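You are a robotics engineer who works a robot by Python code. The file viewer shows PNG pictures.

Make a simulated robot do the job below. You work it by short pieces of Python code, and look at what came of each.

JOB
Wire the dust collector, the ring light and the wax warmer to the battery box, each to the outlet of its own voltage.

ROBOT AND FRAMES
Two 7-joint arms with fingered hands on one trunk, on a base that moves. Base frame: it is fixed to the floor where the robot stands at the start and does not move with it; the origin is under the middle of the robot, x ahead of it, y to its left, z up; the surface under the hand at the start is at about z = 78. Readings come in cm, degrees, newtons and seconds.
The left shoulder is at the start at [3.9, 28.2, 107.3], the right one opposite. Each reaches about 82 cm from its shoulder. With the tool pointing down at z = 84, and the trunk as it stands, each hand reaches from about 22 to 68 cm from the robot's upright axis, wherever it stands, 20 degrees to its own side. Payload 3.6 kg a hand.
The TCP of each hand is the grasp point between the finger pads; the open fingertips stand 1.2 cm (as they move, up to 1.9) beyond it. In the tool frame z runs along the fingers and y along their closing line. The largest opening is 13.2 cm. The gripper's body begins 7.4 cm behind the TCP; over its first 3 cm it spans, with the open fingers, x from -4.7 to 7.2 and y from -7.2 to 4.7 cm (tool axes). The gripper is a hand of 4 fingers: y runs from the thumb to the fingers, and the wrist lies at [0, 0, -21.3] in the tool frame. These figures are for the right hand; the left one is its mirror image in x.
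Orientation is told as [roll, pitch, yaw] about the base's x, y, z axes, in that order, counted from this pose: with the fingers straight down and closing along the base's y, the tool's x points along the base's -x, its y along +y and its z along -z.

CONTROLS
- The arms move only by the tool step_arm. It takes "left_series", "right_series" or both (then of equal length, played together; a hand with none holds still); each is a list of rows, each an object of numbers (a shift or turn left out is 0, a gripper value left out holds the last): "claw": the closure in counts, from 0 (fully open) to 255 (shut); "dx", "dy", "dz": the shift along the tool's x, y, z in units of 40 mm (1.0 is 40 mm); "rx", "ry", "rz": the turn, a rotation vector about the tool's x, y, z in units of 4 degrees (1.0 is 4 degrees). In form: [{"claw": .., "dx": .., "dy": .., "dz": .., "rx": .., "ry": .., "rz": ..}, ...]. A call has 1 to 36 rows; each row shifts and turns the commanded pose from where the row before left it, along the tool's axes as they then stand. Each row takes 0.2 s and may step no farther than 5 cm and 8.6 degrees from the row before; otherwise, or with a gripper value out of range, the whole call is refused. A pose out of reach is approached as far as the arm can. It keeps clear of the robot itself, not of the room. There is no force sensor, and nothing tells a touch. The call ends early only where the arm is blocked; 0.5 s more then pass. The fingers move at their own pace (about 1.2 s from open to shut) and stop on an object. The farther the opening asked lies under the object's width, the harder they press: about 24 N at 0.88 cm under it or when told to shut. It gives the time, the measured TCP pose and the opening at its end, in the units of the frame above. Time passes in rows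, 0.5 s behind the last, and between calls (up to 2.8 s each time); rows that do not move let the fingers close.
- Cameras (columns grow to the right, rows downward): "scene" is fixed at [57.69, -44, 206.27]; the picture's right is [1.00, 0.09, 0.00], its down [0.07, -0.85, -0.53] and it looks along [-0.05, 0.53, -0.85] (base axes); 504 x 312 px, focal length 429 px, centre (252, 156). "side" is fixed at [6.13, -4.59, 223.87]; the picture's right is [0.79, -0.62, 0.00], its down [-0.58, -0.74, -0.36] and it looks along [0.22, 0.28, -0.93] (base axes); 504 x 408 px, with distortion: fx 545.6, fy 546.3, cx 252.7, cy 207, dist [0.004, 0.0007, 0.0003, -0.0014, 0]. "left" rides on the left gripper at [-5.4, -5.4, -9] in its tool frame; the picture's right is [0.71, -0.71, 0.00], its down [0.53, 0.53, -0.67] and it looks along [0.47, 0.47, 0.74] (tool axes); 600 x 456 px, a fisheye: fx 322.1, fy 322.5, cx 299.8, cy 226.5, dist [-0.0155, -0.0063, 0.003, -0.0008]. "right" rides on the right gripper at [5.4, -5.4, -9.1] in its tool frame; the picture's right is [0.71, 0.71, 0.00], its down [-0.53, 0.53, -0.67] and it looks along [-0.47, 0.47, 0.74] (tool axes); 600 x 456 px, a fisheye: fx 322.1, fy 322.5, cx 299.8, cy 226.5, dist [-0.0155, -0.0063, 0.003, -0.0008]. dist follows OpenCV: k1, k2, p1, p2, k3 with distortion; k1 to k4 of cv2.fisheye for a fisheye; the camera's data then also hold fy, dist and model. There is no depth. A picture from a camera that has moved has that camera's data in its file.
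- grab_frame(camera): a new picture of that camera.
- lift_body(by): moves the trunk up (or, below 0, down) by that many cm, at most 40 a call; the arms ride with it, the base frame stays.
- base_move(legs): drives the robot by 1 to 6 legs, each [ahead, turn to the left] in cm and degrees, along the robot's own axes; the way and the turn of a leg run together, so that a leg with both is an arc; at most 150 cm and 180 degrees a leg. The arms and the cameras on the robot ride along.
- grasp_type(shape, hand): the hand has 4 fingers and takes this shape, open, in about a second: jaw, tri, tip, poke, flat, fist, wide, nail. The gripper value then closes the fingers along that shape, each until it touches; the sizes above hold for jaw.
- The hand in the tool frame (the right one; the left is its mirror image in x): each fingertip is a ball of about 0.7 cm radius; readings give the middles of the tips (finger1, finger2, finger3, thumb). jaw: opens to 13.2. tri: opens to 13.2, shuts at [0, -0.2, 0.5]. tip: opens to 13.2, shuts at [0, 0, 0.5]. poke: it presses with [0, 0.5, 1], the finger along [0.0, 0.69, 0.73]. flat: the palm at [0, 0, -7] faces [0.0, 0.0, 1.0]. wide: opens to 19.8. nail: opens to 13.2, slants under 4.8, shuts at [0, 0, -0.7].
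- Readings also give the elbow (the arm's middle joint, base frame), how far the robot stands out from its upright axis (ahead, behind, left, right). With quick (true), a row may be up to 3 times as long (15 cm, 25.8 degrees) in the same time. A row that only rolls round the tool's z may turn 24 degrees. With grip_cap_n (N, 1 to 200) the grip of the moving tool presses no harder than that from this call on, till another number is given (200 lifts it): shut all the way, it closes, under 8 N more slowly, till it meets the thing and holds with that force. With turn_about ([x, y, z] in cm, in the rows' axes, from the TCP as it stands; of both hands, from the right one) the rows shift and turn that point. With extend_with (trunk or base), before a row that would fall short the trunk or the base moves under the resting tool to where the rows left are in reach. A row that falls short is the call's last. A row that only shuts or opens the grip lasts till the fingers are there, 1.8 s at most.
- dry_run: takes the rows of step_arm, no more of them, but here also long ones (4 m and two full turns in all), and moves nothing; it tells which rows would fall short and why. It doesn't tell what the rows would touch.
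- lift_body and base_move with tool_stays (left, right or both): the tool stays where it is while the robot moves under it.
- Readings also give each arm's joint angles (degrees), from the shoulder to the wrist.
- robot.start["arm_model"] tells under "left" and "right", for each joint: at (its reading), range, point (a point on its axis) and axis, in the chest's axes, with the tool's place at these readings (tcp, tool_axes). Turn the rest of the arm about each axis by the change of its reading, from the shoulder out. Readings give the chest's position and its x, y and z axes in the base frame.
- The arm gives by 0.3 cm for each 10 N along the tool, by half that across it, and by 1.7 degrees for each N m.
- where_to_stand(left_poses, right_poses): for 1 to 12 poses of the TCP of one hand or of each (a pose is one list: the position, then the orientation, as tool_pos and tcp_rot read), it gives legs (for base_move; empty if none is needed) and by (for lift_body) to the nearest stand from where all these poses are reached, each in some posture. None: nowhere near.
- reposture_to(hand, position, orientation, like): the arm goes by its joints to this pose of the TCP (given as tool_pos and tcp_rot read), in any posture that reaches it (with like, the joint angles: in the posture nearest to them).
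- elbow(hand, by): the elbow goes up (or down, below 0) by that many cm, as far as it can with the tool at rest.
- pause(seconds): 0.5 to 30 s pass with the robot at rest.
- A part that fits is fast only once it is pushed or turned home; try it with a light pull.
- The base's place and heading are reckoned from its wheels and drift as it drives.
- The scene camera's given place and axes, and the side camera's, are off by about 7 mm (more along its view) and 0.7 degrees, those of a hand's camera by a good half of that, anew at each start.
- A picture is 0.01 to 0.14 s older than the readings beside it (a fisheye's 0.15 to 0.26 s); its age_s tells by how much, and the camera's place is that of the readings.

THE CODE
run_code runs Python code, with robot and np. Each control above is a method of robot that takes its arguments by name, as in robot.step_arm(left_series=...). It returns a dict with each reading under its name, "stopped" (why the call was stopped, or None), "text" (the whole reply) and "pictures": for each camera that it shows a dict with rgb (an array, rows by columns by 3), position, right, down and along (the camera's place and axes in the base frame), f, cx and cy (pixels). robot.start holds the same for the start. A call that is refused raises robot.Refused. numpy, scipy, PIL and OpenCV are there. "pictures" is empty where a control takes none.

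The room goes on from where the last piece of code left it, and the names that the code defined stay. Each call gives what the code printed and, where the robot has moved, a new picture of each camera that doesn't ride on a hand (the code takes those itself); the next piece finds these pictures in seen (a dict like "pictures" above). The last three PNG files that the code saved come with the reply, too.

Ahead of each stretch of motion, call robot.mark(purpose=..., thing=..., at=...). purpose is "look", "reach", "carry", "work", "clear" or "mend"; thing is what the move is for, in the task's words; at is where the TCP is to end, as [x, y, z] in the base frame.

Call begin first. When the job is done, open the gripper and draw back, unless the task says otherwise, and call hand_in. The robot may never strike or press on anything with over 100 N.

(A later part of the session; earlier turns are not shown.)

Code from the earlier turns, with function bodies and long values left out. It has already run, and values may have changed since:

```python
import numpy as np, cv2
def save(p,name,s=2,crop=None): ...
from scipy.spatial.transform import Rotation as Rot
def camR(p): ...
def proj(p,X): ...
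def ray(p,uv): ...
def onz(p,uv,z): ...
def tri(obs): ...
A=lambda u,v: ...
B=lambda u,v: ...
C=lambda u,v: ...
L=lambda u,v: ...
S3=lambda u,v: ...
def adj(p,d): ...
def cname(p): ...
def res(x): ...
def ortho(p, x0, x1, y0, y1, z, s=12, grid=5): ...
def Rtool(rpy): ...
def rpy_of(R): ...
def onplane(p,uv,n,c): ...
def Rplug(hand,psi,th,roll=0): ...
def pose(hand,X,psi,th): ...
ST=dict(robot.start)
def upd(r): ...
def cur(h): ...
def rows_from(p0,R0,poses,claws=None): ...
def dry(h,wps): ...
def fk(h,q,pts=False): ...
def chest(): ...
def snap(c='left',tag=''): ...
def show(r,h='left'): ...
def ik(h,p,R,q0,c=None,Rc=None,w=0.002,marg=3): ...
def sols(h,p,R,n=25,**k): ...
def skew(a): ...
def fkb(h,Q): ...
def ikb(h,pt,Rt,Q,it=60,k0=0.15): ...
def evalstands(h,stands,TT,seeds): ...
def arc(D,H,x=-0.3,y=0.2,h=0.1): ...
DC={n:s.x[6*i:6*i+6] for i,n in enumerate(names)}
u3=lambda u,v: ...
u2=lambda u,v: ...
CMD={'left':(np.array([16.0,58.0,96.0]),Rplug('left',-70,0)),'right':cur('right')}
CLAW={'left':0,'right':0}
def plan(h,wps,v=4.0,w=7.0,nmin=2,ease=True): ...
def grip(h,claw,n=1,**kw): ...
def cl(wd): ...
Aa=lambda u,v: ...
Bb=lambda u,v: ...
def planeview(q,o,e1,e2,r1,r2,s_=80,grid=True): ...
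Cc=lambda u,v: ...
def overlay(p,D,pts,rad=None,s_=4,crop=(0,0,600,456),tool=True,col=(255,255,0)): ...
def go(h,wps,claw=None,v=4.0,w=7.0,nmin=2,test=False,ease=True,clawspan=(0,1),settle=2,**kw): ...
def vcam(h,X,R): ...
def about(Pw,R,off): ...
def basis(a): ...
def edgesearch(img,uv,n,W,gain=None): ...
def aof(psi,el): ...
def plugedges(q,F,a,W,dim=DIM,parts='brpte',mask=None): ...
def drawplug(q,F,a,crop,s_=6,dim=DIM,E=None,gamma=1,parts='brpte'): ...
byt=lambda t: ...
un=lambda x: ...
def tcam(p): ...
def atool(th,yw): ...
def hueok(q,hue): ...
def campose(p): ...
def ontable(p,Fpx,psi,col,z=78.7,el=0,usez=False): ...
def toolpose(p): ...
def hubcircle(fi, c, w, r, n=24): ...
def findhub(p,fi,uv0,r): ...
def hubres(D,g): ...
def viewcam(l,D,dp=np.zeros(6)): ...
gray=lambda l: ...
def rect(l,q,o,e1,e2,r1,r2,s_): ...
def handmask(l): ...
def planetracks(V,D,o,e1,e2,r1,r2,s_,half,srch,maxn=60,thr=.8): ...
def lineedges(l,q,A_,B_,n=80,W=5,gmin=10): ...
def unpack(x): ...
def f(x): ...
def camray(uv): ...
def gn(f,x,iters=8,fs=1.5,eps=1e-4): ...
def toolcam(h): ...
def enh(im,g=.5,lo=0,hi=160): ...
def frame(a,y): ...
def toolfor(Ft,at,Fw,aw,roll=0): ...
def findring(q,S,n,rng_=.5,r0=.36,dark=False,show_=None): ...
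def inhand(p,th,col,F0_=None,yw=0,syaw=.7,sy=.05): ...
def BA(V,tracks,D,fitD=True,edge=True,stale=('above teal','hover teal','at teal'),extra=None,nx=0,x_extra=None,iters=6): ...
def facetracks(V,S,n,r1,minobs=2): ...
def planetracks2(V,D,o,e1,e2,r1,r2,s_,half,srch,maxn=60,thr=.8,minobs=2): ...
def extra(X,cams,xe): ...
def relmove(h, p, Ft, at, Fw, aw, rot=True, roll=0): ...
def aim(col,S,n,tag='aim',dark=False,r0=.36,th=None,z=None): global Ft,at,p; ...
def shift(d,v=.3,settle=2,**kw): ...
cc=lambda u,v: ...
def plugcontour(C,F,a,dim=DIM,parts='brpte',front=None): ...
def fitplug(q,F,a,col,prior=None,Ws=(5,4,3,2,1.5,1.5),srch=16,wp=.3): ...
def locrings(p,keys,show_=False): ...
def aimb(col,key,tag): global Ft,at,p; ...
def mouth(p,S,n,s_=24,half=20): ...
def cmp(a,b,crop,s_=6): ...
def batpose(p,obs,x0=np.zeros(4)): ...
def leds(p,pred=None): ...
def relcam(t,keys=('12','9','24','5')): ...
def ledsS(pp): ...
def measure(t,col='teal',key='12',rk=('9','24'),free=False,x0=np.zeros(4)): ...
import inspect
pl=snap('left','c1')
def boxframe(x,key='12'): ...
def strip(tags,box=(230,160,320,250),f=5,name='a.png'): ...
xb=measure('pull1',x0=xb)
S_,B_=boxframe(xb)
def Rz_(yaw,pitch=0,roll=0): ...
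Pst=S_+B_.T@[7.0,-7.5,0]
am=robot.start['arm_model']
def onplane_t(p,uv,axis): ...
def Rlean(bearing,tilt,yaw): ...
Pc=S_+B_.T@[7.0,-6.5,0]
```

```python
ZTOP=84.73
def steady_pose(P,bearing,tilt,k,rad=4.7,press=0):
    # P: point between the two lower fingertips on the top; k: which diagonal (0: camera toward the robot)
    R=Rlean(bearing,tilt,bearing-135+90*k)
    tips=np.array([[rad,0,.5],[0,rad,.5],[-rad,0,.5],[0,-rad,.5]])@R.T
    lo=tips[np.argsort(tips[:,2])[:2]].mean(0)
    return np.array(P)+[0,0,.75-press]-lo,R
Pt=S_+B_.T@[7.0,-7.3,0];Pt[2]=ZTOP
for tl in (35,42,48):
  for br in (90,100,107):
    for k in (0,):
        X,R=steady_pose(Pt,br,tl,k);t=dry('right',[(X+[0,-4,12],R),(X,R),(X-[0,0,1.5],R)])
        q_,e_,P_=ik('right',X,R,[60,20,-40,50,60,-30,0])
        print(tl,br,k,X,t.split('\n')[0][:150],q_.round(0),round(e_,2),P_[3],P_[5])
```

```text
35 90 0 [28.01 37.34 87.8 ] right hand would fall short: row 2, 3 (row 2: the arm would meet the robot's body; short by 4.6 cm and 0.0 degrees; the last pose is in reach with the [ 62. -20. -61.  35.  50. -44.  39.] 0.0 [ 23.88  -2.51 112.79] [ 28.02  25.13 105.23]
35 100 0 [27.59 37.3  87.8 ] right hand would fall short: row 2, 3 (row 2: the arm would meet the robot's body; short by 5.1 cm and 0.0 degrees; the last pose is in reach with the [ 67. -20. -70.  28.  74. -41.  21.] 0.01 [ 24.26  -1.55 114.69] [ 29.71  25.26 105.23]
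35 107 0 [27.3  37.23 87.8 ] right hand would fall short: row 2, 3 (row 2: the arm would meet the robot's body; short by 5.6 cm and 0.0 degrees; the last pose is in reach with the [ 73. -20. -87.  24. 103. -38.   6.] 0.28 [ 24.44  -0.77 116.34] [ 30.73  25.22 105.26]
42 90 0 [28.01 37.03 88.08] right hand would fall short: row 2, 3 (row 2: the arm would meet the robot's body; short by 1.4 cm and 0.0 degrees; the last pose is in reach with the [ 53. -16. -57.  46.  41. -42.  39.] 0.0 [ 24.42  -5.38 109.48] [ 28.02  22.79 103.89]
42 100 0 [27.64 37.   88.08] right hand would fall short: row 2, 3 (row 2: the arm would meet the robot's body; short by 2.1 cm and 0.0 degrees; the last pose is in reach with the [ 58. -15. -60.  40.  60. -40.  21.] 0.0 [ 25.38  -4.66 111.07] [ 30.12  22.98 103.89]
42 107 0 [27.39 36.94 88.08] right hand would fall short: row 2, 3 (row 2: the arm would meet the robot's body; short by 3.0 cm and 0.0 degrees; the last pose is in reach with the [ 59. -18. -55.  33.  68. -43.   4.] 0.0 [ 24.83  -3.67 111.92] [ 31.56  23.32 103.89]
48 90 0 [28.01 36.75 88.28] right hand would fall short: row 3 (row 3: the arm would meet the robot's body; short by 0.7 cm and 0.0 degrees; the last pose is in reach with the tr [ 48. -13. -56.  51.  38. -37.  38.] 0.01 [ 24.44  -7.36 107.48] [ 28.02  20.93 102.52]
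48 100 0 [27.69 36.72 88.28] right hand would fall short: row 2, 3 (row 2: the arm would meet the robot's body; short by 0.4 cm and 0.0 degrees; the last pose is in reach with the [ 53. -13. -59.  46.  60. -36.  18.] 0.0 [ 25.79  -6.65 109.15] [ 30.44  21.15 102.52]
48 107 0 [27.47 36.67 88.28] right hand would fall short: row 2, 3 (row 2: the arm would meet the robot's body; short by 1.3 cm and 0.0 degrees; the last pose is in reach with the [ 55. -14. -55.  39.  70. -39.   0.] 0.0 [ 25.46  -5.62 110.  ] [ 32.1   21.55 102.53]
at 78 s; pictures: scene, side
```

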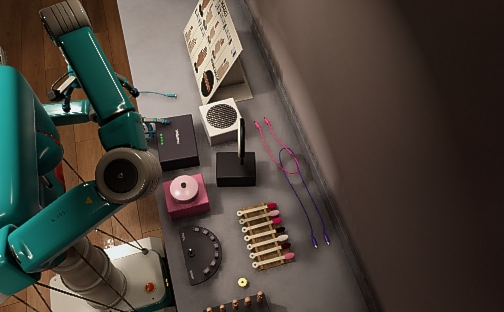

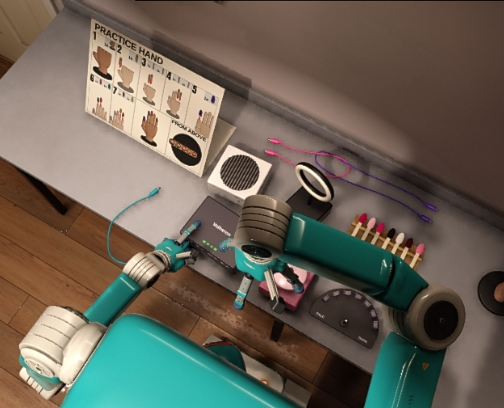

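```python
Pt=S_+B_.T@[7.0,-8.6,0];Pt[2]=ZTOP
Xs,Rs_=steady_pose(Pt,90,48,0);print(Xs,dry('right',[(Xs+[0,-3,8],Rs_),(Xs,Rs_),(Xs-[0,0,1.8],Rs_)]))
robot.mark(purpose='reach',thing='battery box (to steady it)',at=list(map(float,Xs)))
go('right',[(Xs+[0,-2.5,7],Rs_)],claw=cl(8),v=4,w=7,settle=3)
pr=snap('right','r hover');pl=snap('left','l hover');save(pr,'a.png',2);save(pl,'b.png',2);print(B_@(cur('left')[0]-S_))
```

```text
[28.39 35.51 88.28] every row is in reach
right fingertips at the last pose, as now bent (base frame): [[23.1, 39.2, 90.3], [33.3, 39.2, 90.2], [33.3, 32.4, 82.7], [23.0, 32.4, 82.6]]
stopped: None | t 82.5 right [28.23, 32.93, 95.68] [38.0, 31.8, -33.5] w 8.01 q [61.3, 4.1, -72.4, 77.9, 42.7, -42.2, 66.6] elbow [33.13, -11.27, 112.43] chest [-3.22, -1.92, 127.26]
["right joints allow a turn about the tool's z of: [80.0, -160.0]"]
  lag [-0.16 -0.08  0.4 ] [-0.05  0.15  0.36] tips [[4.7, -0.03, 0.59], [0.0, 4.67, 0.62], [-4.72, -0.03, 0.56], [0.02, -4.66, 0.44]]
[-1.85  0.02 -0.59]
at 83 s; pictures: scene, side, a.png, b.png
```

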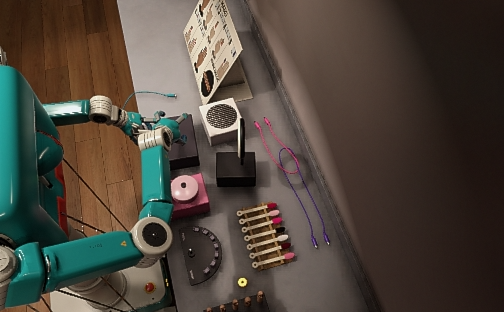

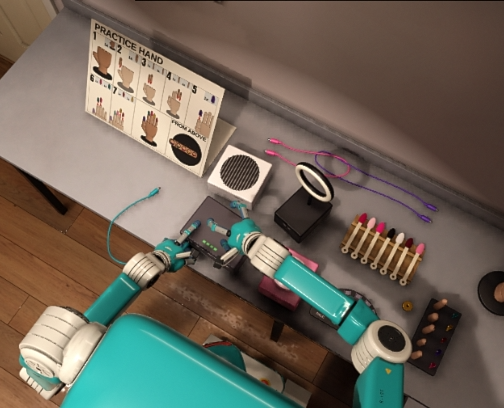

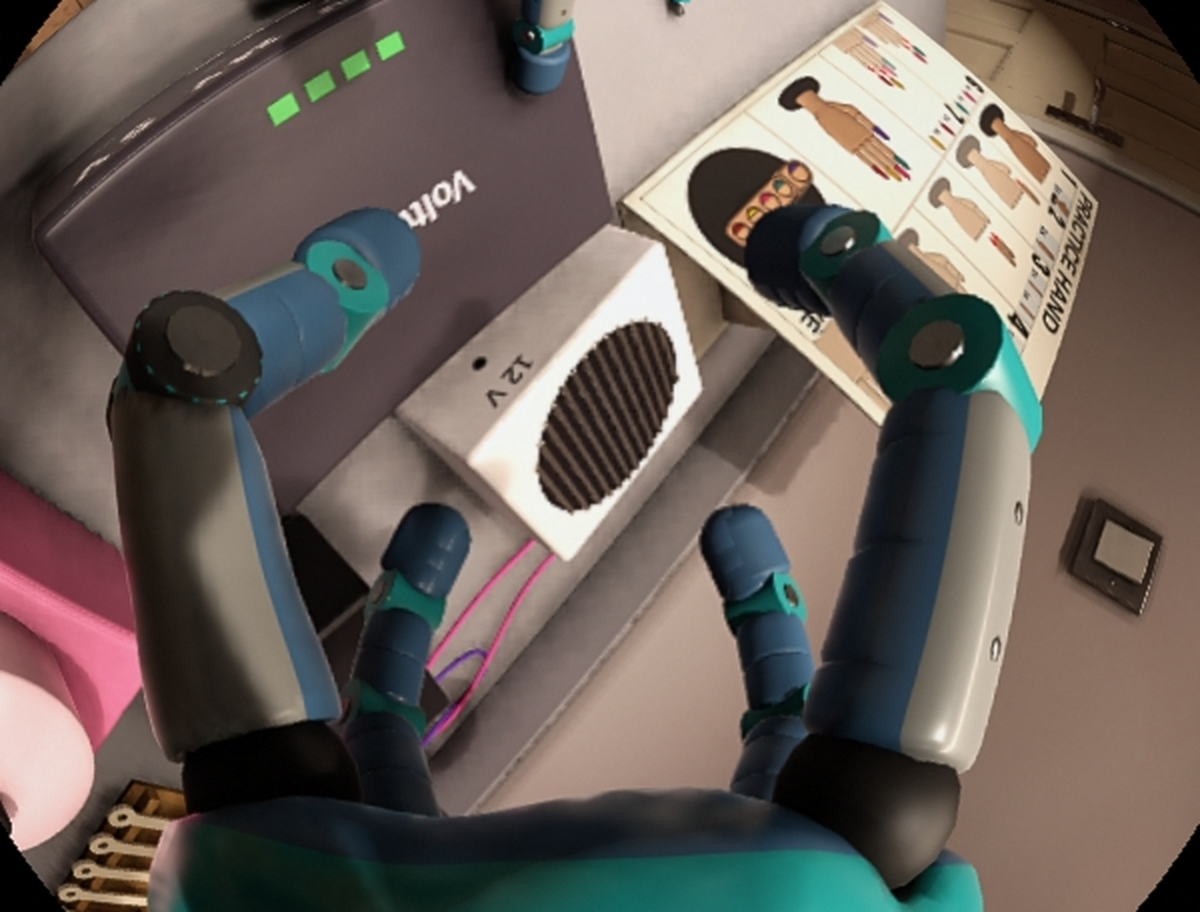

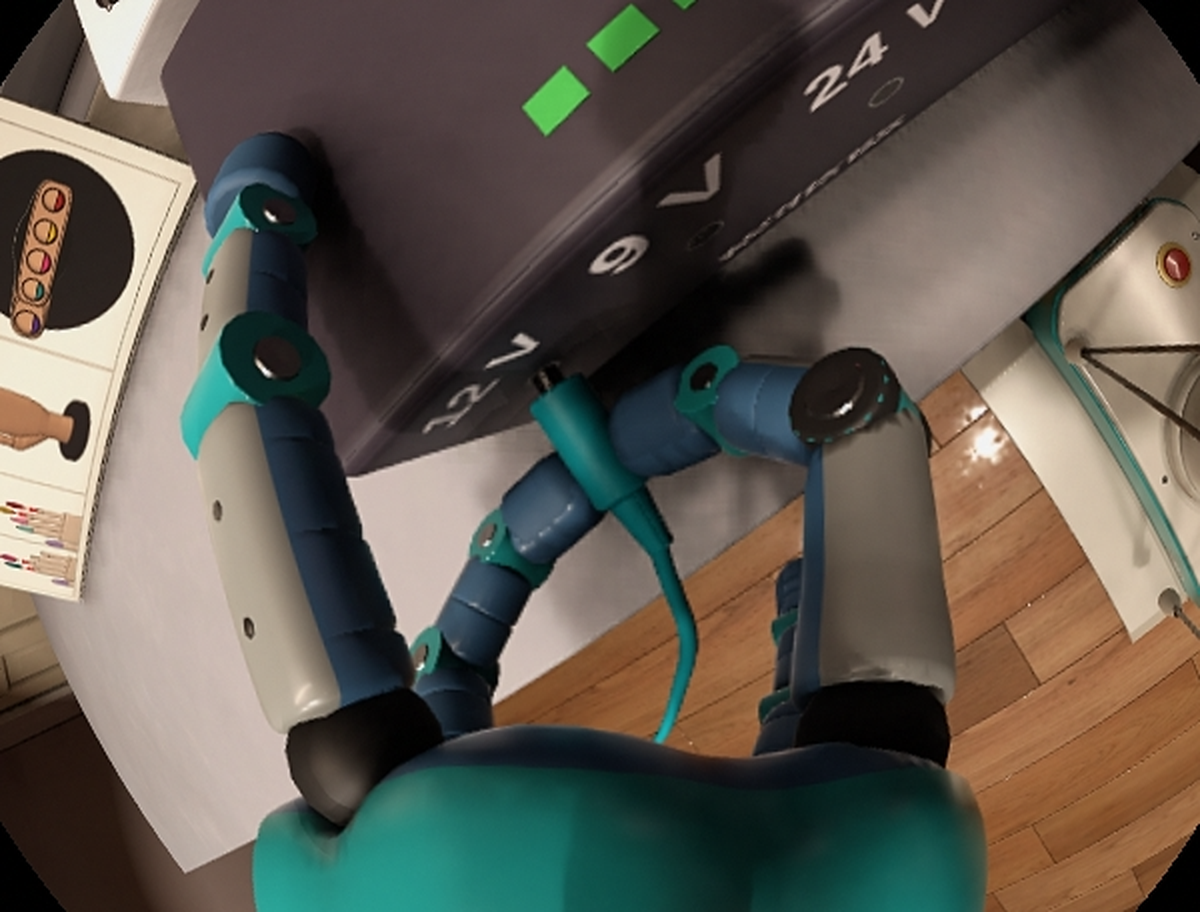

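```python
robot.mark(purpose='work',thing='battery box (steady it)',at=list(map(float,Xs-[0,0,.8])))
go('right',[(Xs+[0,-.3,.6],Rs_),(Xs-[0,0,1.4],Rs_)],v=1.3,settle=3)
pr=snap('right','r press');pl=snap('left','l press');save(pr,'a.png',2);save(pl,'b.png',2);print(B_@(cur('left')[0]-S_))
print(pr['tp']+pr['tips']@pr['tR'].T);xb2=measure('l press',x0=xb)
```

```text
stopped: None | t 85.2 right [27.81, 35.39, 88.27] [37.8, 32.3, -33.0] w 7.54 q [58.7, -5.4, -76.9, 56.7, 48.3, -29.2, 56.5] elbow [29.19, -8.29, 110.85] chest [-3.48, -2.06, 127.5]
["right joints allow a turn about the tool's z of: [20.0, -80.0]"]
  lag [-0.58 -0.12  1.39] [0.09 0.66 0.97] tips [[4.7, -0.03, 0.59], [0.0, 4.67, 0.62], [-4.18, -0.03, 0.55], [0.05, -4.17, 0.46]]
[-1.99  0.   -0.44]
[[24.45 37.98 90.37]
 [31.09 38.11 90.28]
 [30.74 33.86 85.65]
 [24.83 33.74 85.83]]
l press 4 box [0.27 0.12 0.02] yaw -1.35 res 1.3 F [-0.54  0.   -0.01] a deg [-0.18  0.86] image-plane angle -0.26 tcp [-1.98 -0.01 -0.46]
at 85 s; pictures: scene, side, a.png, b.png
```

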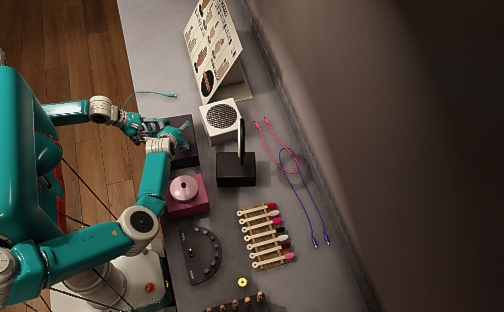

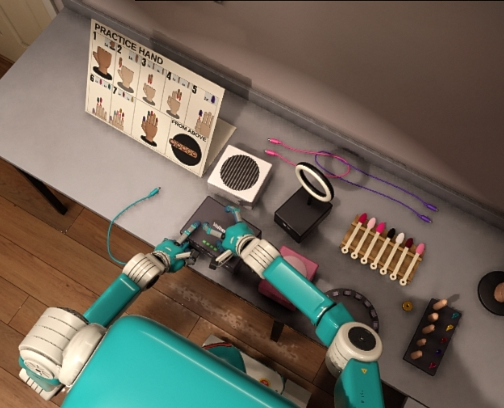

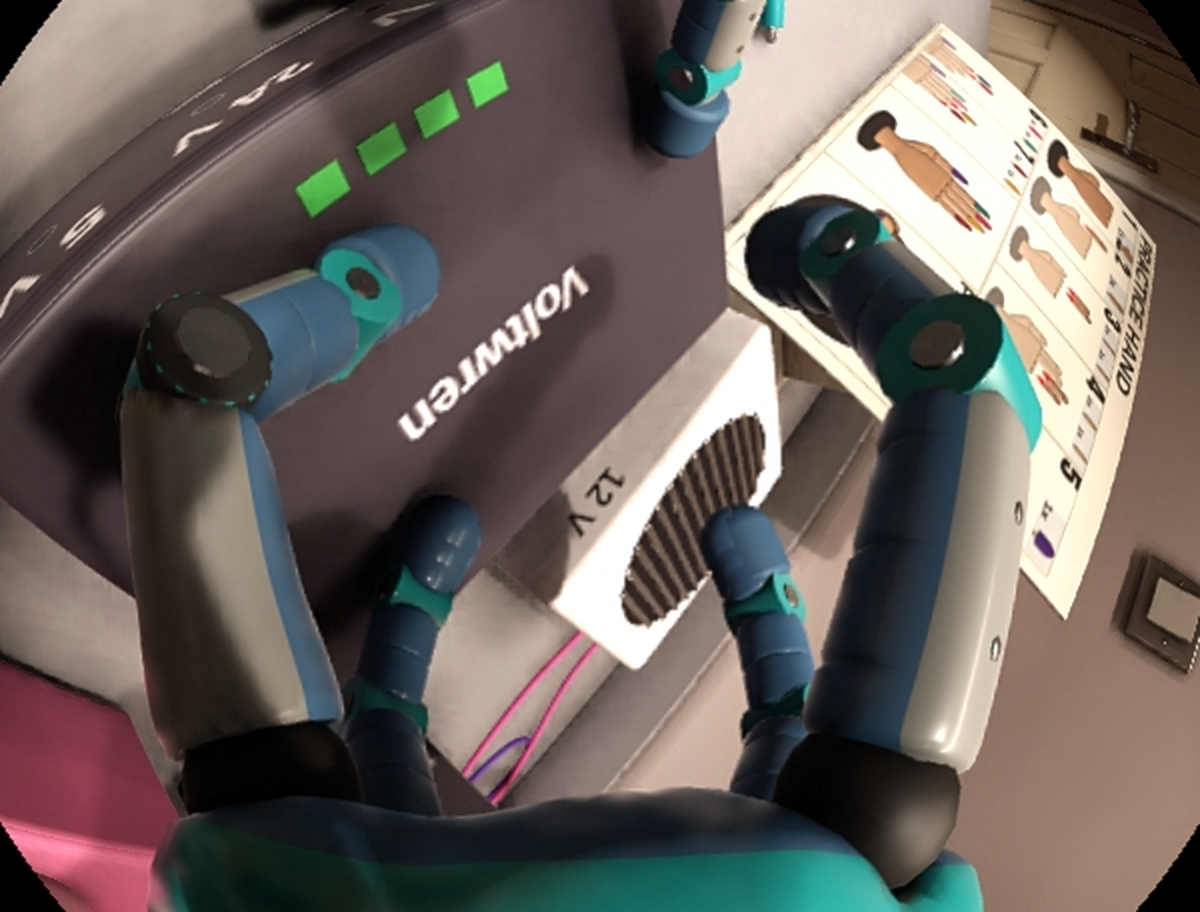

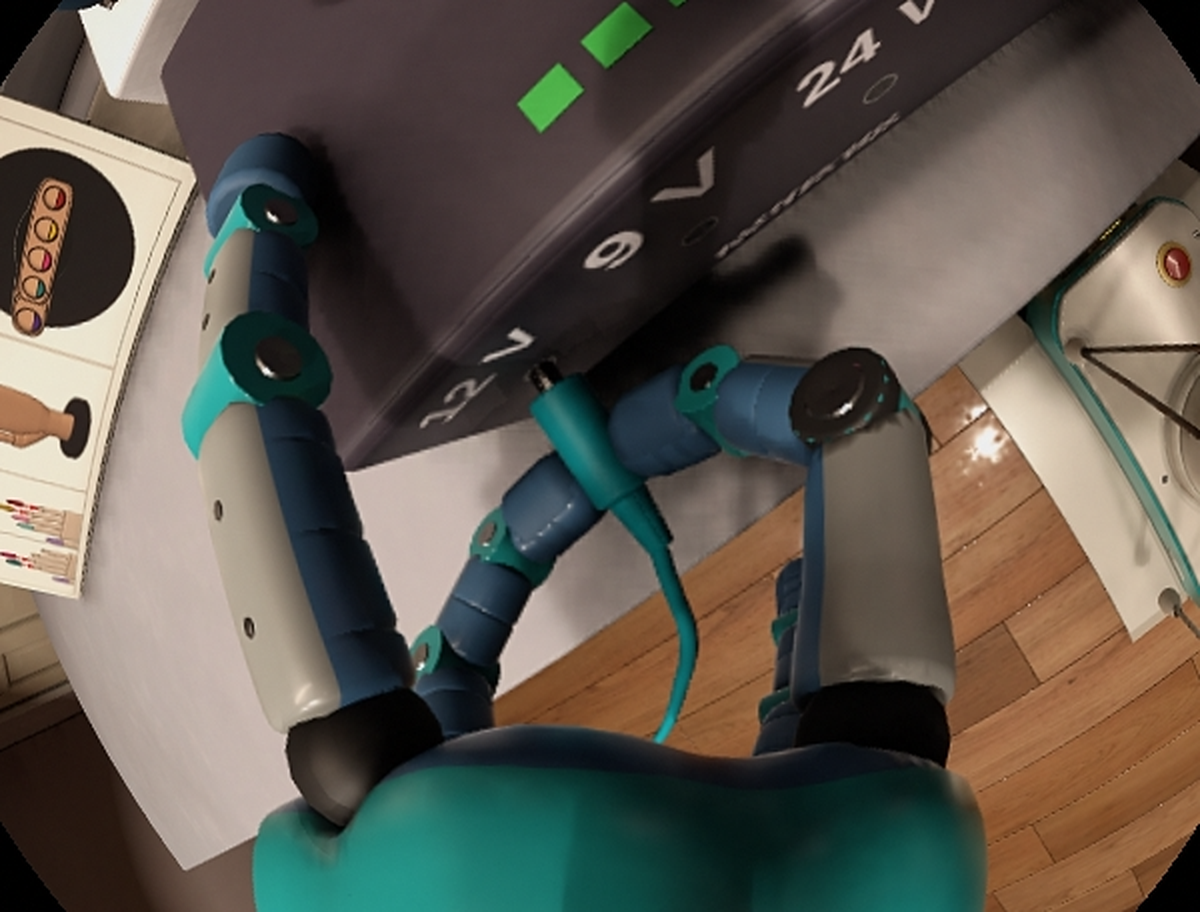

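```python
robot.mark(purpose='work',thing='teal plug in the 12 V outlet (press home)',at=list(map(float,S_+B_.T@[-1.3,0,-.55])))
go('left',[(S_+B_.T@[-.75,.02,-.58],CMD['left'][1])],v=.3,settle=3)
pl=snap('left','push5');xb=measure('push5',x0=xb);print(B_@(cur('left')[0]-S_),B_@(CMD['left'][0]-S_),cur('right')[0],ST['right_fingertips'])
strip(['l press','push5'],(220,150,360,290))
```

```text
stopped: None | t 87.5 left [17.9, 39.69, 80.73] [0.4, -38.4, 16.7] w 0.85 q [-18.5, 16.8, -10.6, 115.5, 8.9, -55.9, 96.7] elbow [-22.94, 29.33, 98.38] chest [-3.48, -2.03, 127.41]
["left joints allow a turn about the tool's z of: [360.0, -70.0]"]
  lag [-0.59 -0.    0.  ] [ 0.36 -0.1   0.21] tips [[-7.95, 0.02, 0.12], [0.03, 1.03, -0.81], [7.46, 0.02, 0.4], [0.04, -0.92, -0.83]]
push5 4 box [0.75 0.38 0.02] yaw -2.75 res 1.0 F [-0.49 -0.02 -0.03] a deg [2.49 3.44] image-plane angle -3.87 tcp [-1.74 -0.13 -0.62]
[-1.32  0.19 -0.58] [-0.75  0.02 -0.58] [27.94 35.75 88.24] [[4.7, -0.03, 0.59], [0.0, 4.67, 0.62], [-4.18, -0.03, 0.55], [0.04, -4.01, 0.37]]
at 87 s; pictures: scene, side, a.png
```

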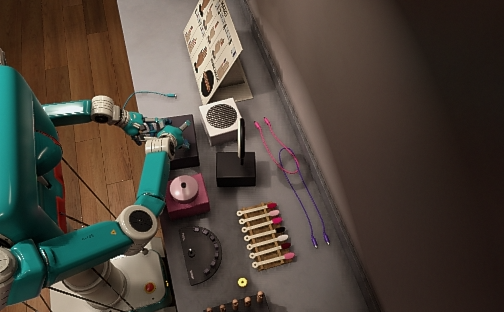

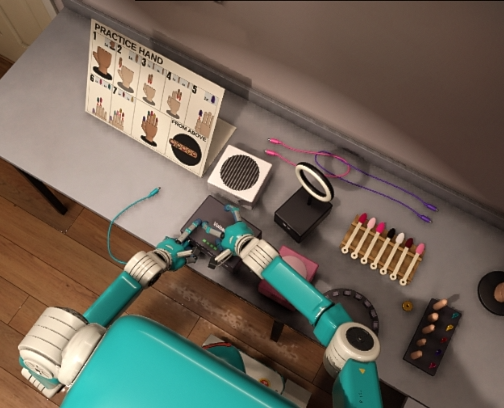

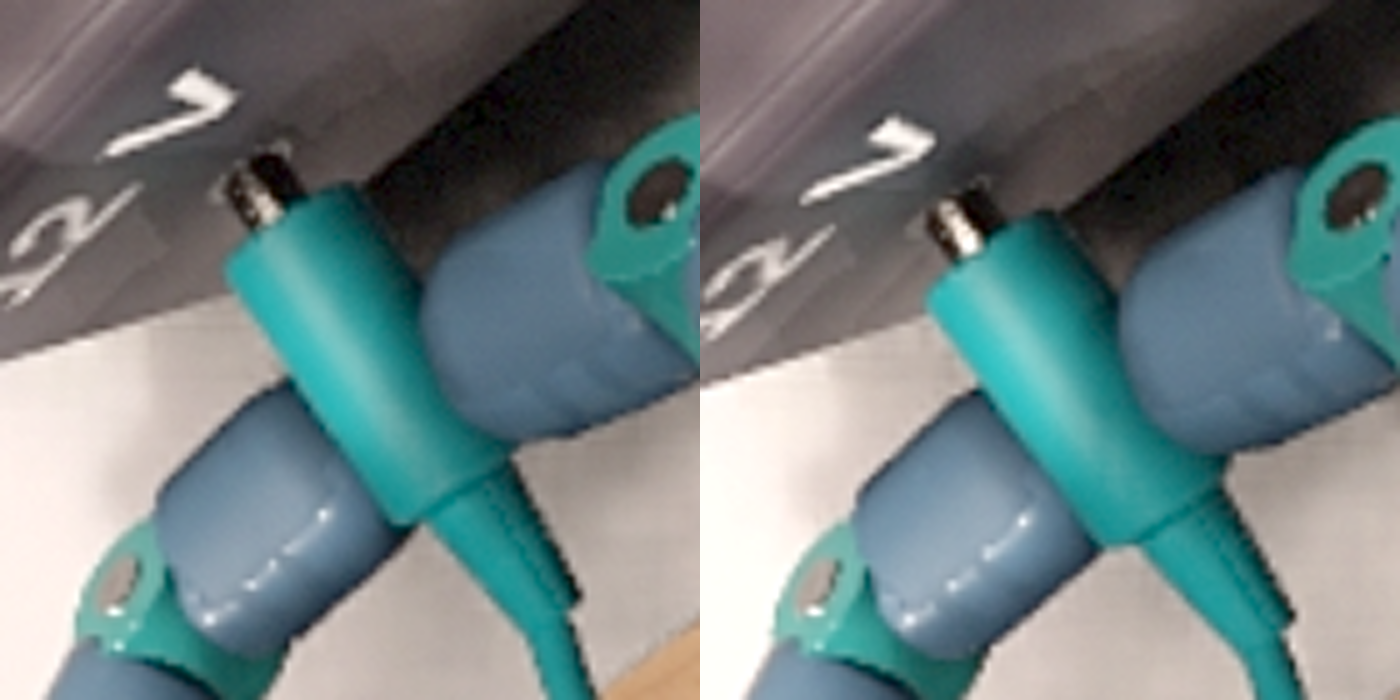

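```python
S_,B_=boxframe(xb);Rl=Rplug('left',18.1+xb[3],38.2)
print(ST['chest axes'],ST['chest position'])
robot.mark(purpose='work',thing='teal plug in the 12 V outlet (wiggle home)',at=list(map(float,S_+B_.T@[-1.3,0,-.55])))
def wig(d,tag):
    global xb
    go('left',[(S_+B_.T@np.array(d),Rl)],v=.2,settle=2)
    snap('left',tag);xb=measure(tag,x0=xb);print('   meas',B_@(cur('left')[0]-S_),'cmd',B_@(CMD['left'][0]-S_),ST['chest axes'][2],cur('right')[0])
wig([-1.25,0.0,-.36],'w up')
strip(['push5','w up'],(220,150,360,290))
```

```text
[[0.924, 0.3823, -0.0028], [-0.3823, 0.924, 0.0003], [0.0028, 0.0008, 1.0]] [-3.48, -2.03, 127.41]
stopped: None | t 88.8 left [17.89, 39.67, 80.68] [0.4, -38.1, 15.3] w 0.77 q [-18.4, 17.9, -10.6, 115.5, 10.4, -55.9, 95.8] elbow [-22.71, 29.96, 99.02] chest [-3.47, -2.04, 127.41]
["left joints allow a turn about the tool's z of: [360.0, -70.0]"]
  lag [-0.42 -0.27 -0.27] [0.28 0.18 0.19] tips [[-7.95, 0.02, 0.12], [0.03, 1.03, -0.81], [7.46, 0.02, 0.4], [0.04, -0.92, -0.83]]
w up 4 box [0.72 0.27 0.  ] yaw -2.85 res 0.8 F [-0.47  0.01 -0.02] a deg [-0.57  2.54] image-plane angle -0.74 tcp [-1.76 -0.02 -0.55]
   meas [-1.73 -0.15 -0.63] cmd [-1.25 -0.   -0.36] [0.0028, 0.0006, 1.0] [27.93 35.66 88.59]
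at 89 s; pictures: scene, side, a.png
```

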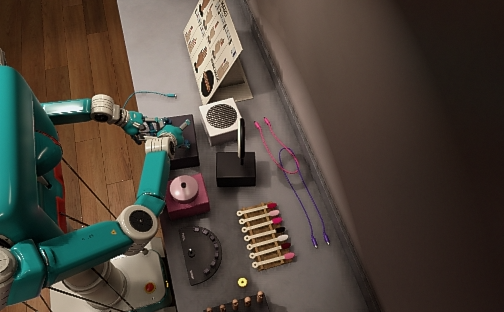

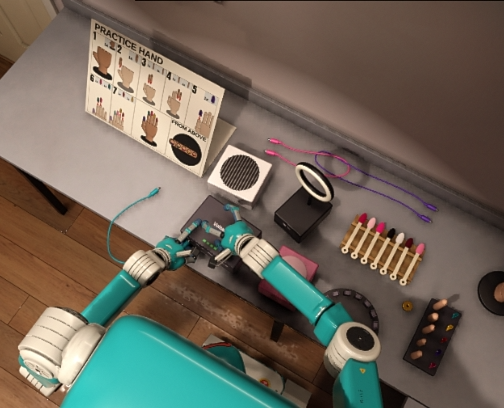

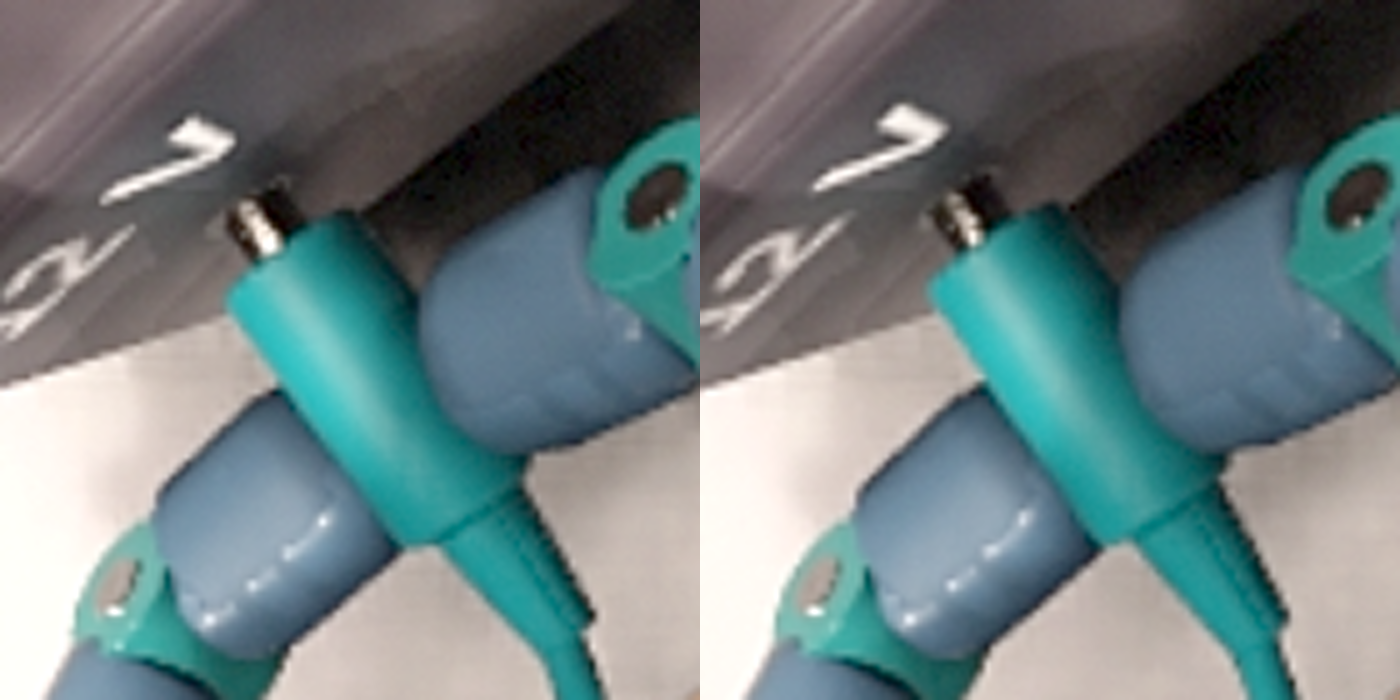

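```python
S_,B_=boxframe(np.array([.73,.32,0,-2.8]))
wps=[(S_+B_.T@np.array([-1.2,r*np.sin(a),-.52+r*np.cos(a)]),Rl) for a,r in zip(np.radians(np.arange(45,631,45)),np.linspace(.26,.1,14))]+[(S_+B_.T@np.array([-1.2,0,-.55]),Rl)]
go('left',wps,v=.14,settle=2)
snap('left','w circ');xb=measure('w circ',x0=xb);print('   meas',B_@(cur('left')[0]-S_),'cmd',B_@(CMD['left'][0]-S_),ST['chest axes'][2],cur('right')[0],ST['right_fingertips'])
strip(['w up','w circ'],(220,150,360,290))
```

```text
stopped: None | t 92.5 left [18.02, 39.65, 80.73] [0.0, -38.1, 15.7] w 0.86 q [-18.0, 18.4, -11.0, 115.5, 10.6, -56.1, 96.5] elbow [-22.85, 30.49, 98.03] chest [-3.65, -2.01, 127.47]
["left joints allow a turn about the tool's z of: [360.0, -70.0]"]
  lag [-0.47 -0.03 -0.03] [-0.03  0.1   0.35] tips [[-7.95, 0.02, 0.12], [0.03, 1.03, -0.81], [7.46, 0.02, 0.4], [0.04, -0.92, -0.83]]
w circ 4 box [ 0.72  0.26 -0.01] yaw -2.61 res 1.6 F [-0.42 -0.   -0.02] a deg [1.51 2.81] image-plane angle -2.69 tcp [-1.66 -0.1  -0.6 ]
   meas [-1.66  0.1  -0.58] cmd [-1.2  -0.   -0.55] [0.0023, 0.0007, 1.0] [27.81 35.75 88.69] [[4.7, -0.03, 0.59], [0.0, 4.67, 0.62], [-4.66, 0.02, 0.55], [0.01, -4.57, 0.52]]
at 93 s; pictures: scene, side, a.png
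```

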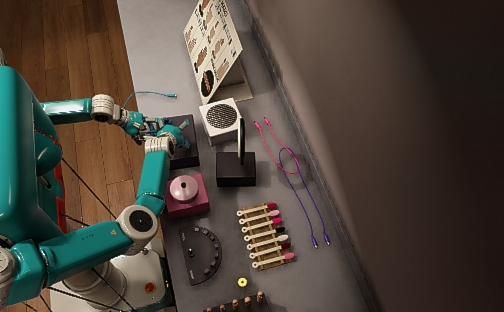

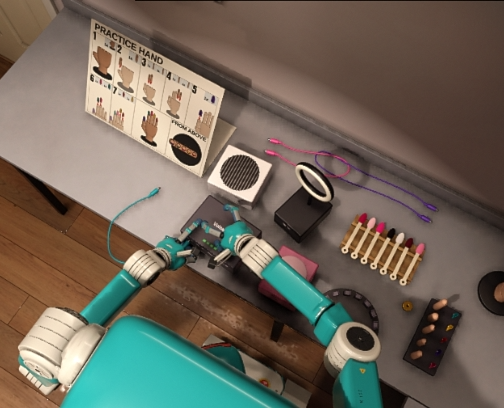

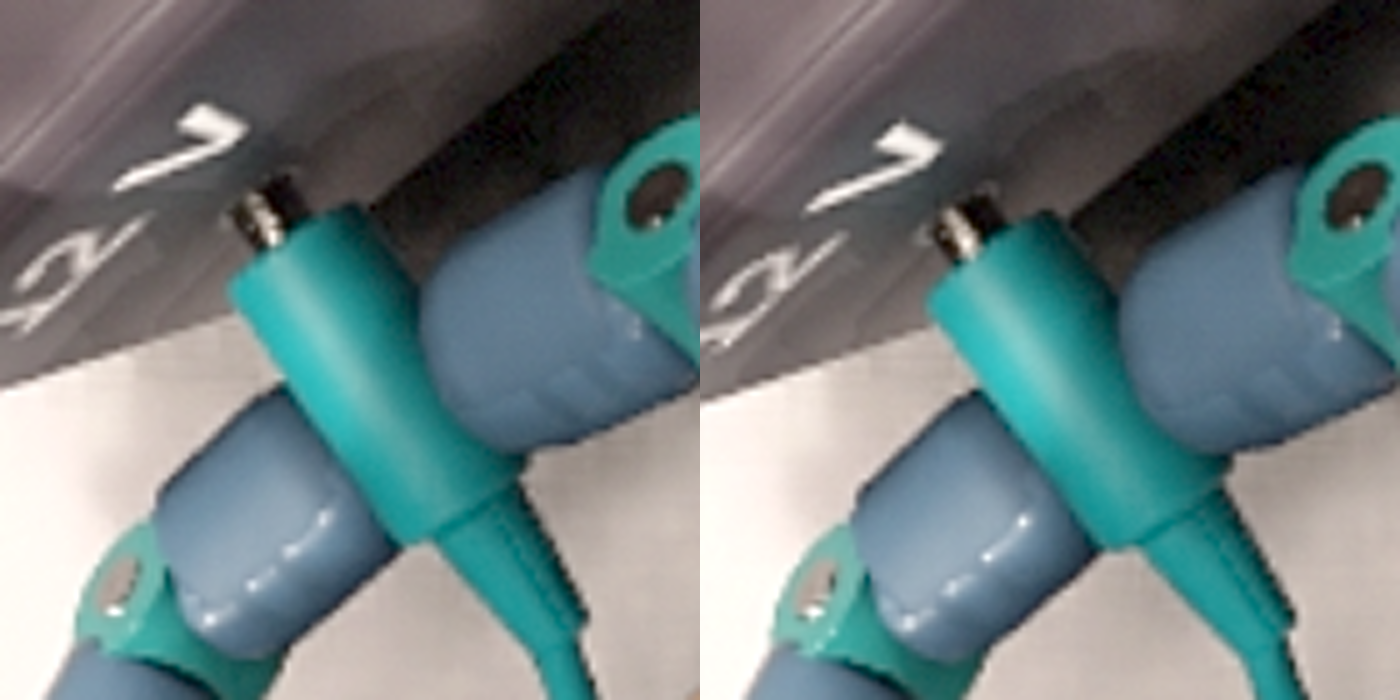

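```python
def go2(L,Rr,n=None,clawL=None,clawR=None,settle=2,test=False,**kw):
    # L, Rr: lists of (pos,R) one per row (or None to hold the command)
    n=max(len(L or []),len(Rr or []));ser={}
    for h,ps,cw in (('left',L,clawL),('right',Rr,clawR)):
        ps=list(ps or []);last=ps[-1] if ps else CMD[h];ps=ps+[last]*(n+settle-len(ps))
        rows=rows_from(CMD[h][0],CMD[h][1],[(np.array(a,float),b) for a,b in ps])
        if cw is not None:
            cw_=np.interp(np.arange(len(rows))+1,[0,n],[CLAW[h],cw]) if np.isscalar(cw) else list(cw)+[cw[-1]]*(len(rows)-len(cw))
            for r,c in zip(rows,cw_): r['claw']=float(c)
        ser[h+'_series']=rows
        if not test:
            CMD[h]=(np.array(last[0],float),last[1])
            if cw is not None: CLAW[h]=float(cw_[-1])
    if test: print(robot.dry_run(**ser)['text']);return
    r=robot.step_arm(**ser,**kw);upd(r)
    for h in('left','right'):
        show(r,h);m=cur(h);print('  lag',m[0]-CMD[h][0],Rot.from_matrix(m[1]@CMD[h][1].T).as_rotvec(degrees=True),'tips',ST[h+'_fingertips'])
    return r
def lin(h,d,n,wait=0,frm=None):
    p0,R0=frm or CMD[h];return [(p0,R0)]*wait+[(p0+np.array(d)*(i+1)/n,R0) for i in range(n)]
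CMD['right']=cur('right')
robot.mark(purpose='work',thing='teal plug in the 12 V outlet (press home, battery steadied)',at=list(map(float,S_+B_.T@[-1.3,0,-.55])))
L=lin('left',B_.T@[.25,.03,-.05],4);L+=lin('left',B_.T@[.65,0,0],4,frm=L[-1])
Rr=lin('right',[0,0,-1.5],4);Rr+=lin('right',B_.T@[-.25,-.15,0],4,frm=Rr[-1])
go2(L,Rr,settle=3)
snap('left','push6');xb=measure('push6',x0=xb);print('   meas',B_@(cur('left')[0]-S_),'cmd',B_@(CMD['left'][0]-S_),ST['chest axes'][2],cur('right')[0],ST['right_fingertips'])
strip(['w circ','push6'],(220,150,360,290))
```

```text
stopped: stopped in row 5 (right hand): the arm was blocked; the commanded pose is now the measured one | t 93.9 left [17.89, 39.76, 80.62] [0.2, -38.3, 15.4] w 0.86 q [-18.2, 18.5, -10.9, 115.5, 10.7, -55.6, 96.3] elbow [-23.09, 30.1, 98.41] chest [-3.54, -1.97, 127.3]
["left joints allow a turn about the tool's z of: [360.0, -70.0]", "right joints allow a turn about the tool's z of: [20.0, -80.0]", 'stopped in row 5 (right hand): the arm was blocked; the commanded pose is now the measured one']
  lag [-1.46 -0.19 -0.09] [ 0.18 -0.05  0.17] tips [[-7.95, 0.02, 0.12], [0.03, 1.03, -0.81], [7.46, 0.02, 0.4], [0.04, -0.92, -0.83]]
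stopped: stopped in row 5 (right hand): the arm was blocked; the commanded pose is now the measured one | t 93.9 right [27.64, 36.09, 88.99] [39.5, 32.0, -31.6] w 8.78 q [59.0, -6.1, -76.2, 56.1, 47.8, -28.8, 55.5] elbow [29.01, -7.67, 111.06] chest [-3.54, -1.97, 127.3]
["left joints allow a turn about the tool's z of: [360.0, -70.0]", "right joints allow a turn about the tool's z of: [20.0, -80.0]", 'stopped in row 5 (right hand): the arm was blocked; the commanded pose is now the measured one']
  lag [0.03 0.55 1.8 ] [ 0.31 -0.31  0.63] tips [[4.7, -0.03, 0.59], [0.0, 4.67, 0.62], [-5.25, -0.02, 0.54], [-0.05, -4.96, 0.62]]
push6 4 box [ 0.75  0.35 -0.02] yaw -2.73 res 1.1 F [-0.43  0.01 -0.03] a deg [-0.23  4.35] image-plane angle -1.93 tcp [-1.7  -0.03 -0.65]
   meas [-1.76  0.24 -0.69] cmd [-0.3   0.03 -0.6 ] [0.0029, 0.0003, 1.0] [27.64 36.09 88.99] [[4.7, -0.03, 0.59], [0.0, 4.67, 0.62], [-5.25, -0.02, 0.54], [-0.05, -4.96, 0.62]]
at 94 s; pictures: scene, side, a.png
```

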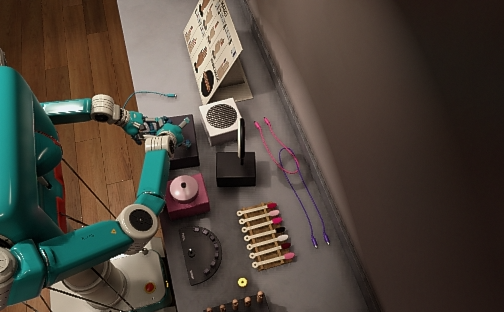

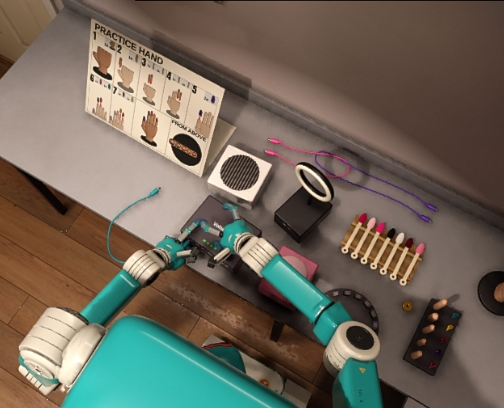

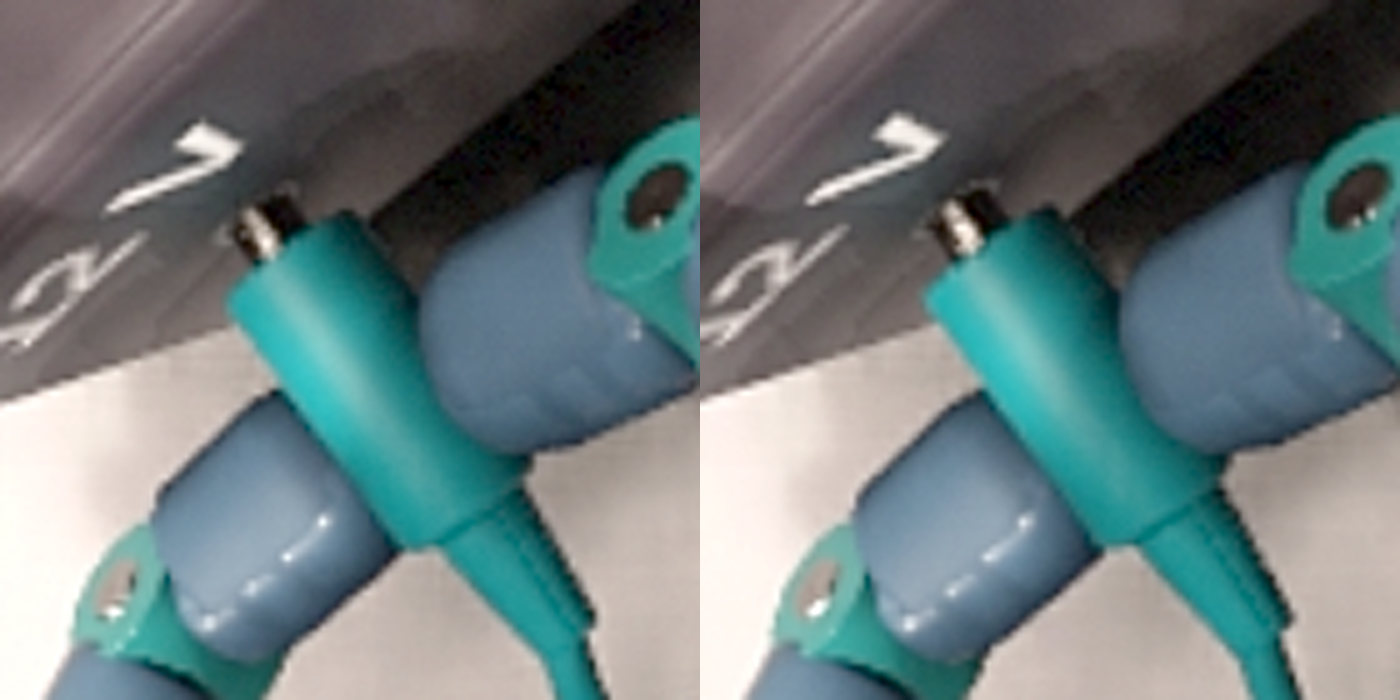

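```python
import re
def cmdpos(h):
    t=robot.dry_run(**{h+'_series':[{'dx':0.0}]})['text'];T=np.array(eval(re.search(r'(\[\[.*\]\])',t).group(1)))
    p_,R_=cur(h);return (T-np.array(ST[h+'_fingertips'])@R_.T).mean(0)
r=upd(robot.grab_frame(camera='left'))
for h in('left','right'): print(h,cmdpos(h),cur(h)[0],ST[h+'_fingertips'])
print(B_@(cmdpos('left')-S_))
pr=snap('right','r after');save(pr,'a.png',4,(250,0,450,150))
pl=snap('left','l after');save(enh(pl['rgb'],.7,0,220),'b.png',5,(60,30,220,160))
```

```text
left [18.22 39.86 80.54] [17.89 39.76 80.62] [[-7.95, 0.02, 0.12], [0.03, 1.03, -0.81], [7.46, 0.02, 0.4], [0.04, -0.92, -0.83]]
right [27.93 35.96 88.19] [27.64 36.09 88.99] [[4.7, -0.03, 0.59], [0.0, 4.67, 0.62], [-5.25, -0.02, 0.54], [-0.05, -4.96, 0.62]]
[-1.41  0.25 -0.77]
at 94 s; pictures: scene, side, a.png, b.png
```

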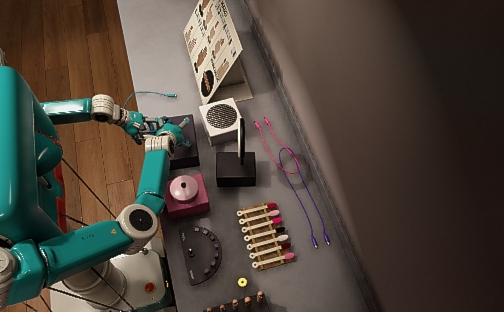

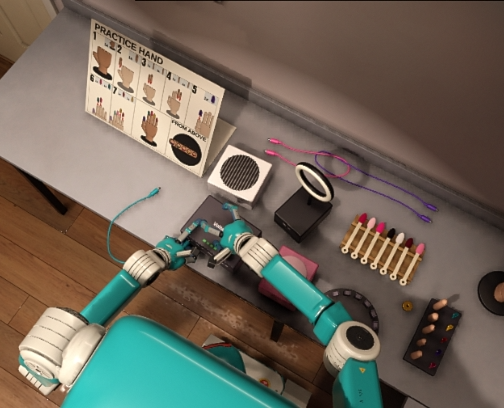

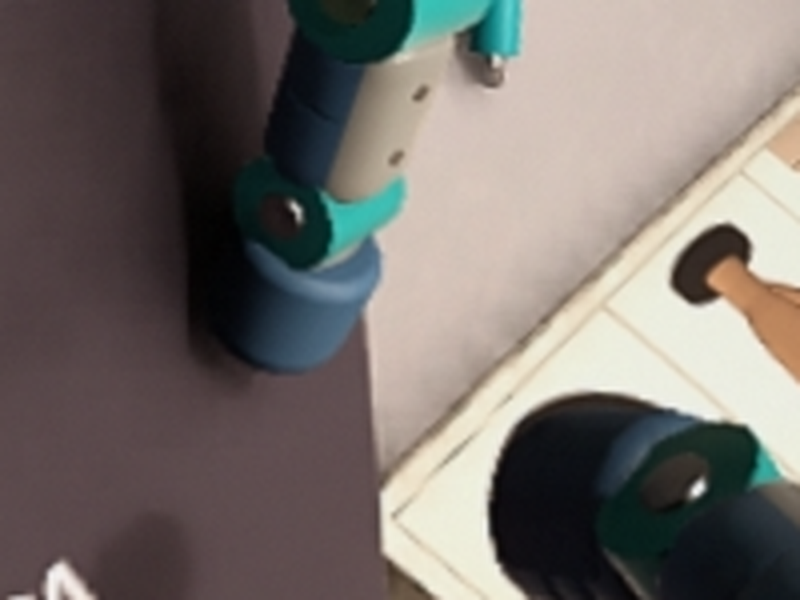

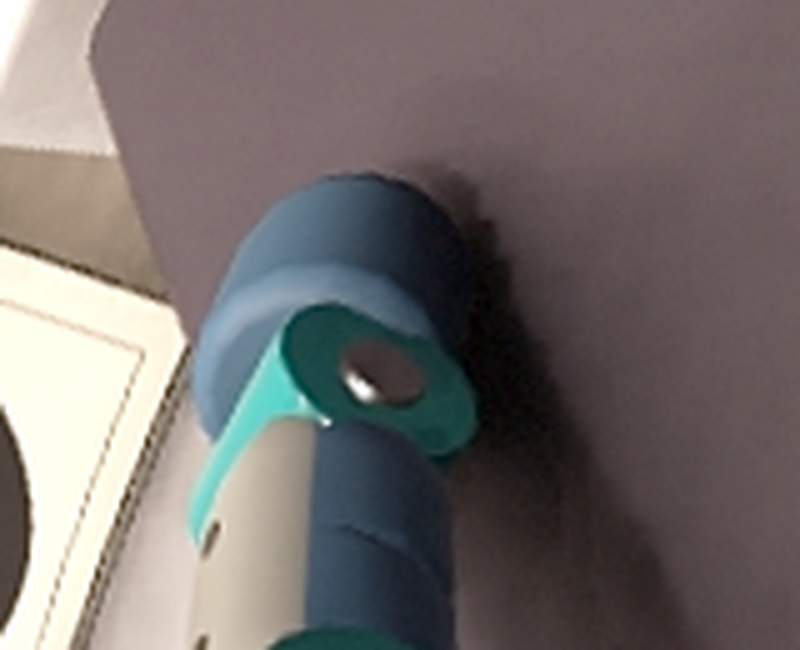

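```python
CMD['left']=(cmdpos('left'),Rplug('left',15.4,38.3));CMD['right']=(cmdpos('right'),cur('right')[1])
PIN=np.array([0,0,-.8])
Pp=CMD['left'][0]+CMD['left'][1]@PIN+B_.T@[-.1,0,.08]
wps=[(about(Pp,Rplug('left',15.4,t),PIN),Rplug('left',15.4,t)) for t in (42,47,45)]
robot.mark(purpose='work',thing='teal plug in the 12 V outlet (free the spare finger)',at=list(map(float,wps[-1][0])))
go('left',wps,v=.3,w=2.5,settle=3)
pl=snap('left','tilt45');xb=measure('tilt45',x0=xb);print('   meas',B_@(cur('left')[0]-S_),'cmd',B_@(CMD['left'][0]-S_),ST['chest axes'][2],cur('right')[0],ST['right_fingertips'])
save(pl,'b.png',2);strip(['push6','tilt45'],(220,150,360,290))
```

```text
stopped: None | t 96.3 left [17.94, 39.81, 80.64] [-0.1, -44.4, 15.4] w 0.85 q [-21.2, 18.0, -10.8, 114.5, 10.1, -45.9, 95.2] elbow [-24.47, 29.59, 99.0] chest [-3.39, -2.1, 127.31]
["left joints allow a turn about the tool's z of: [360.0, -70.0]"]
  lag [-0.25 -0.05 -0.04] [-0.23  0.56 -0.07] tips [[-7.66, -0.05, 0.37], [0.03, 1.03, -0.81], [7.46, 0.02, 0.4], [0.04, -0.92, -0.83]]
tilt45 4 box [0.69 0.32 0.01] yaw -2.85 res 0.2 F [-0.42  0.02 -0.03] a deg [-0.92  4.94] image-plane angle -1.63 tcp [-1.66 -0.   -0.64]
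   meas [-1.7   0.27 -0.67] cmd [-1.44  0.25 -0.62] [0.0036, 0.001, 1.0] [27.82 35.99 88.53] [[4.7, -0.03, 0.59], [0.0, 4.67, 0.62], [-4.65, -0.05, 0.65], [-0.01, -4.51, 0.46]]
at 96 s; pictures: scene, side, b.png, a.png
```

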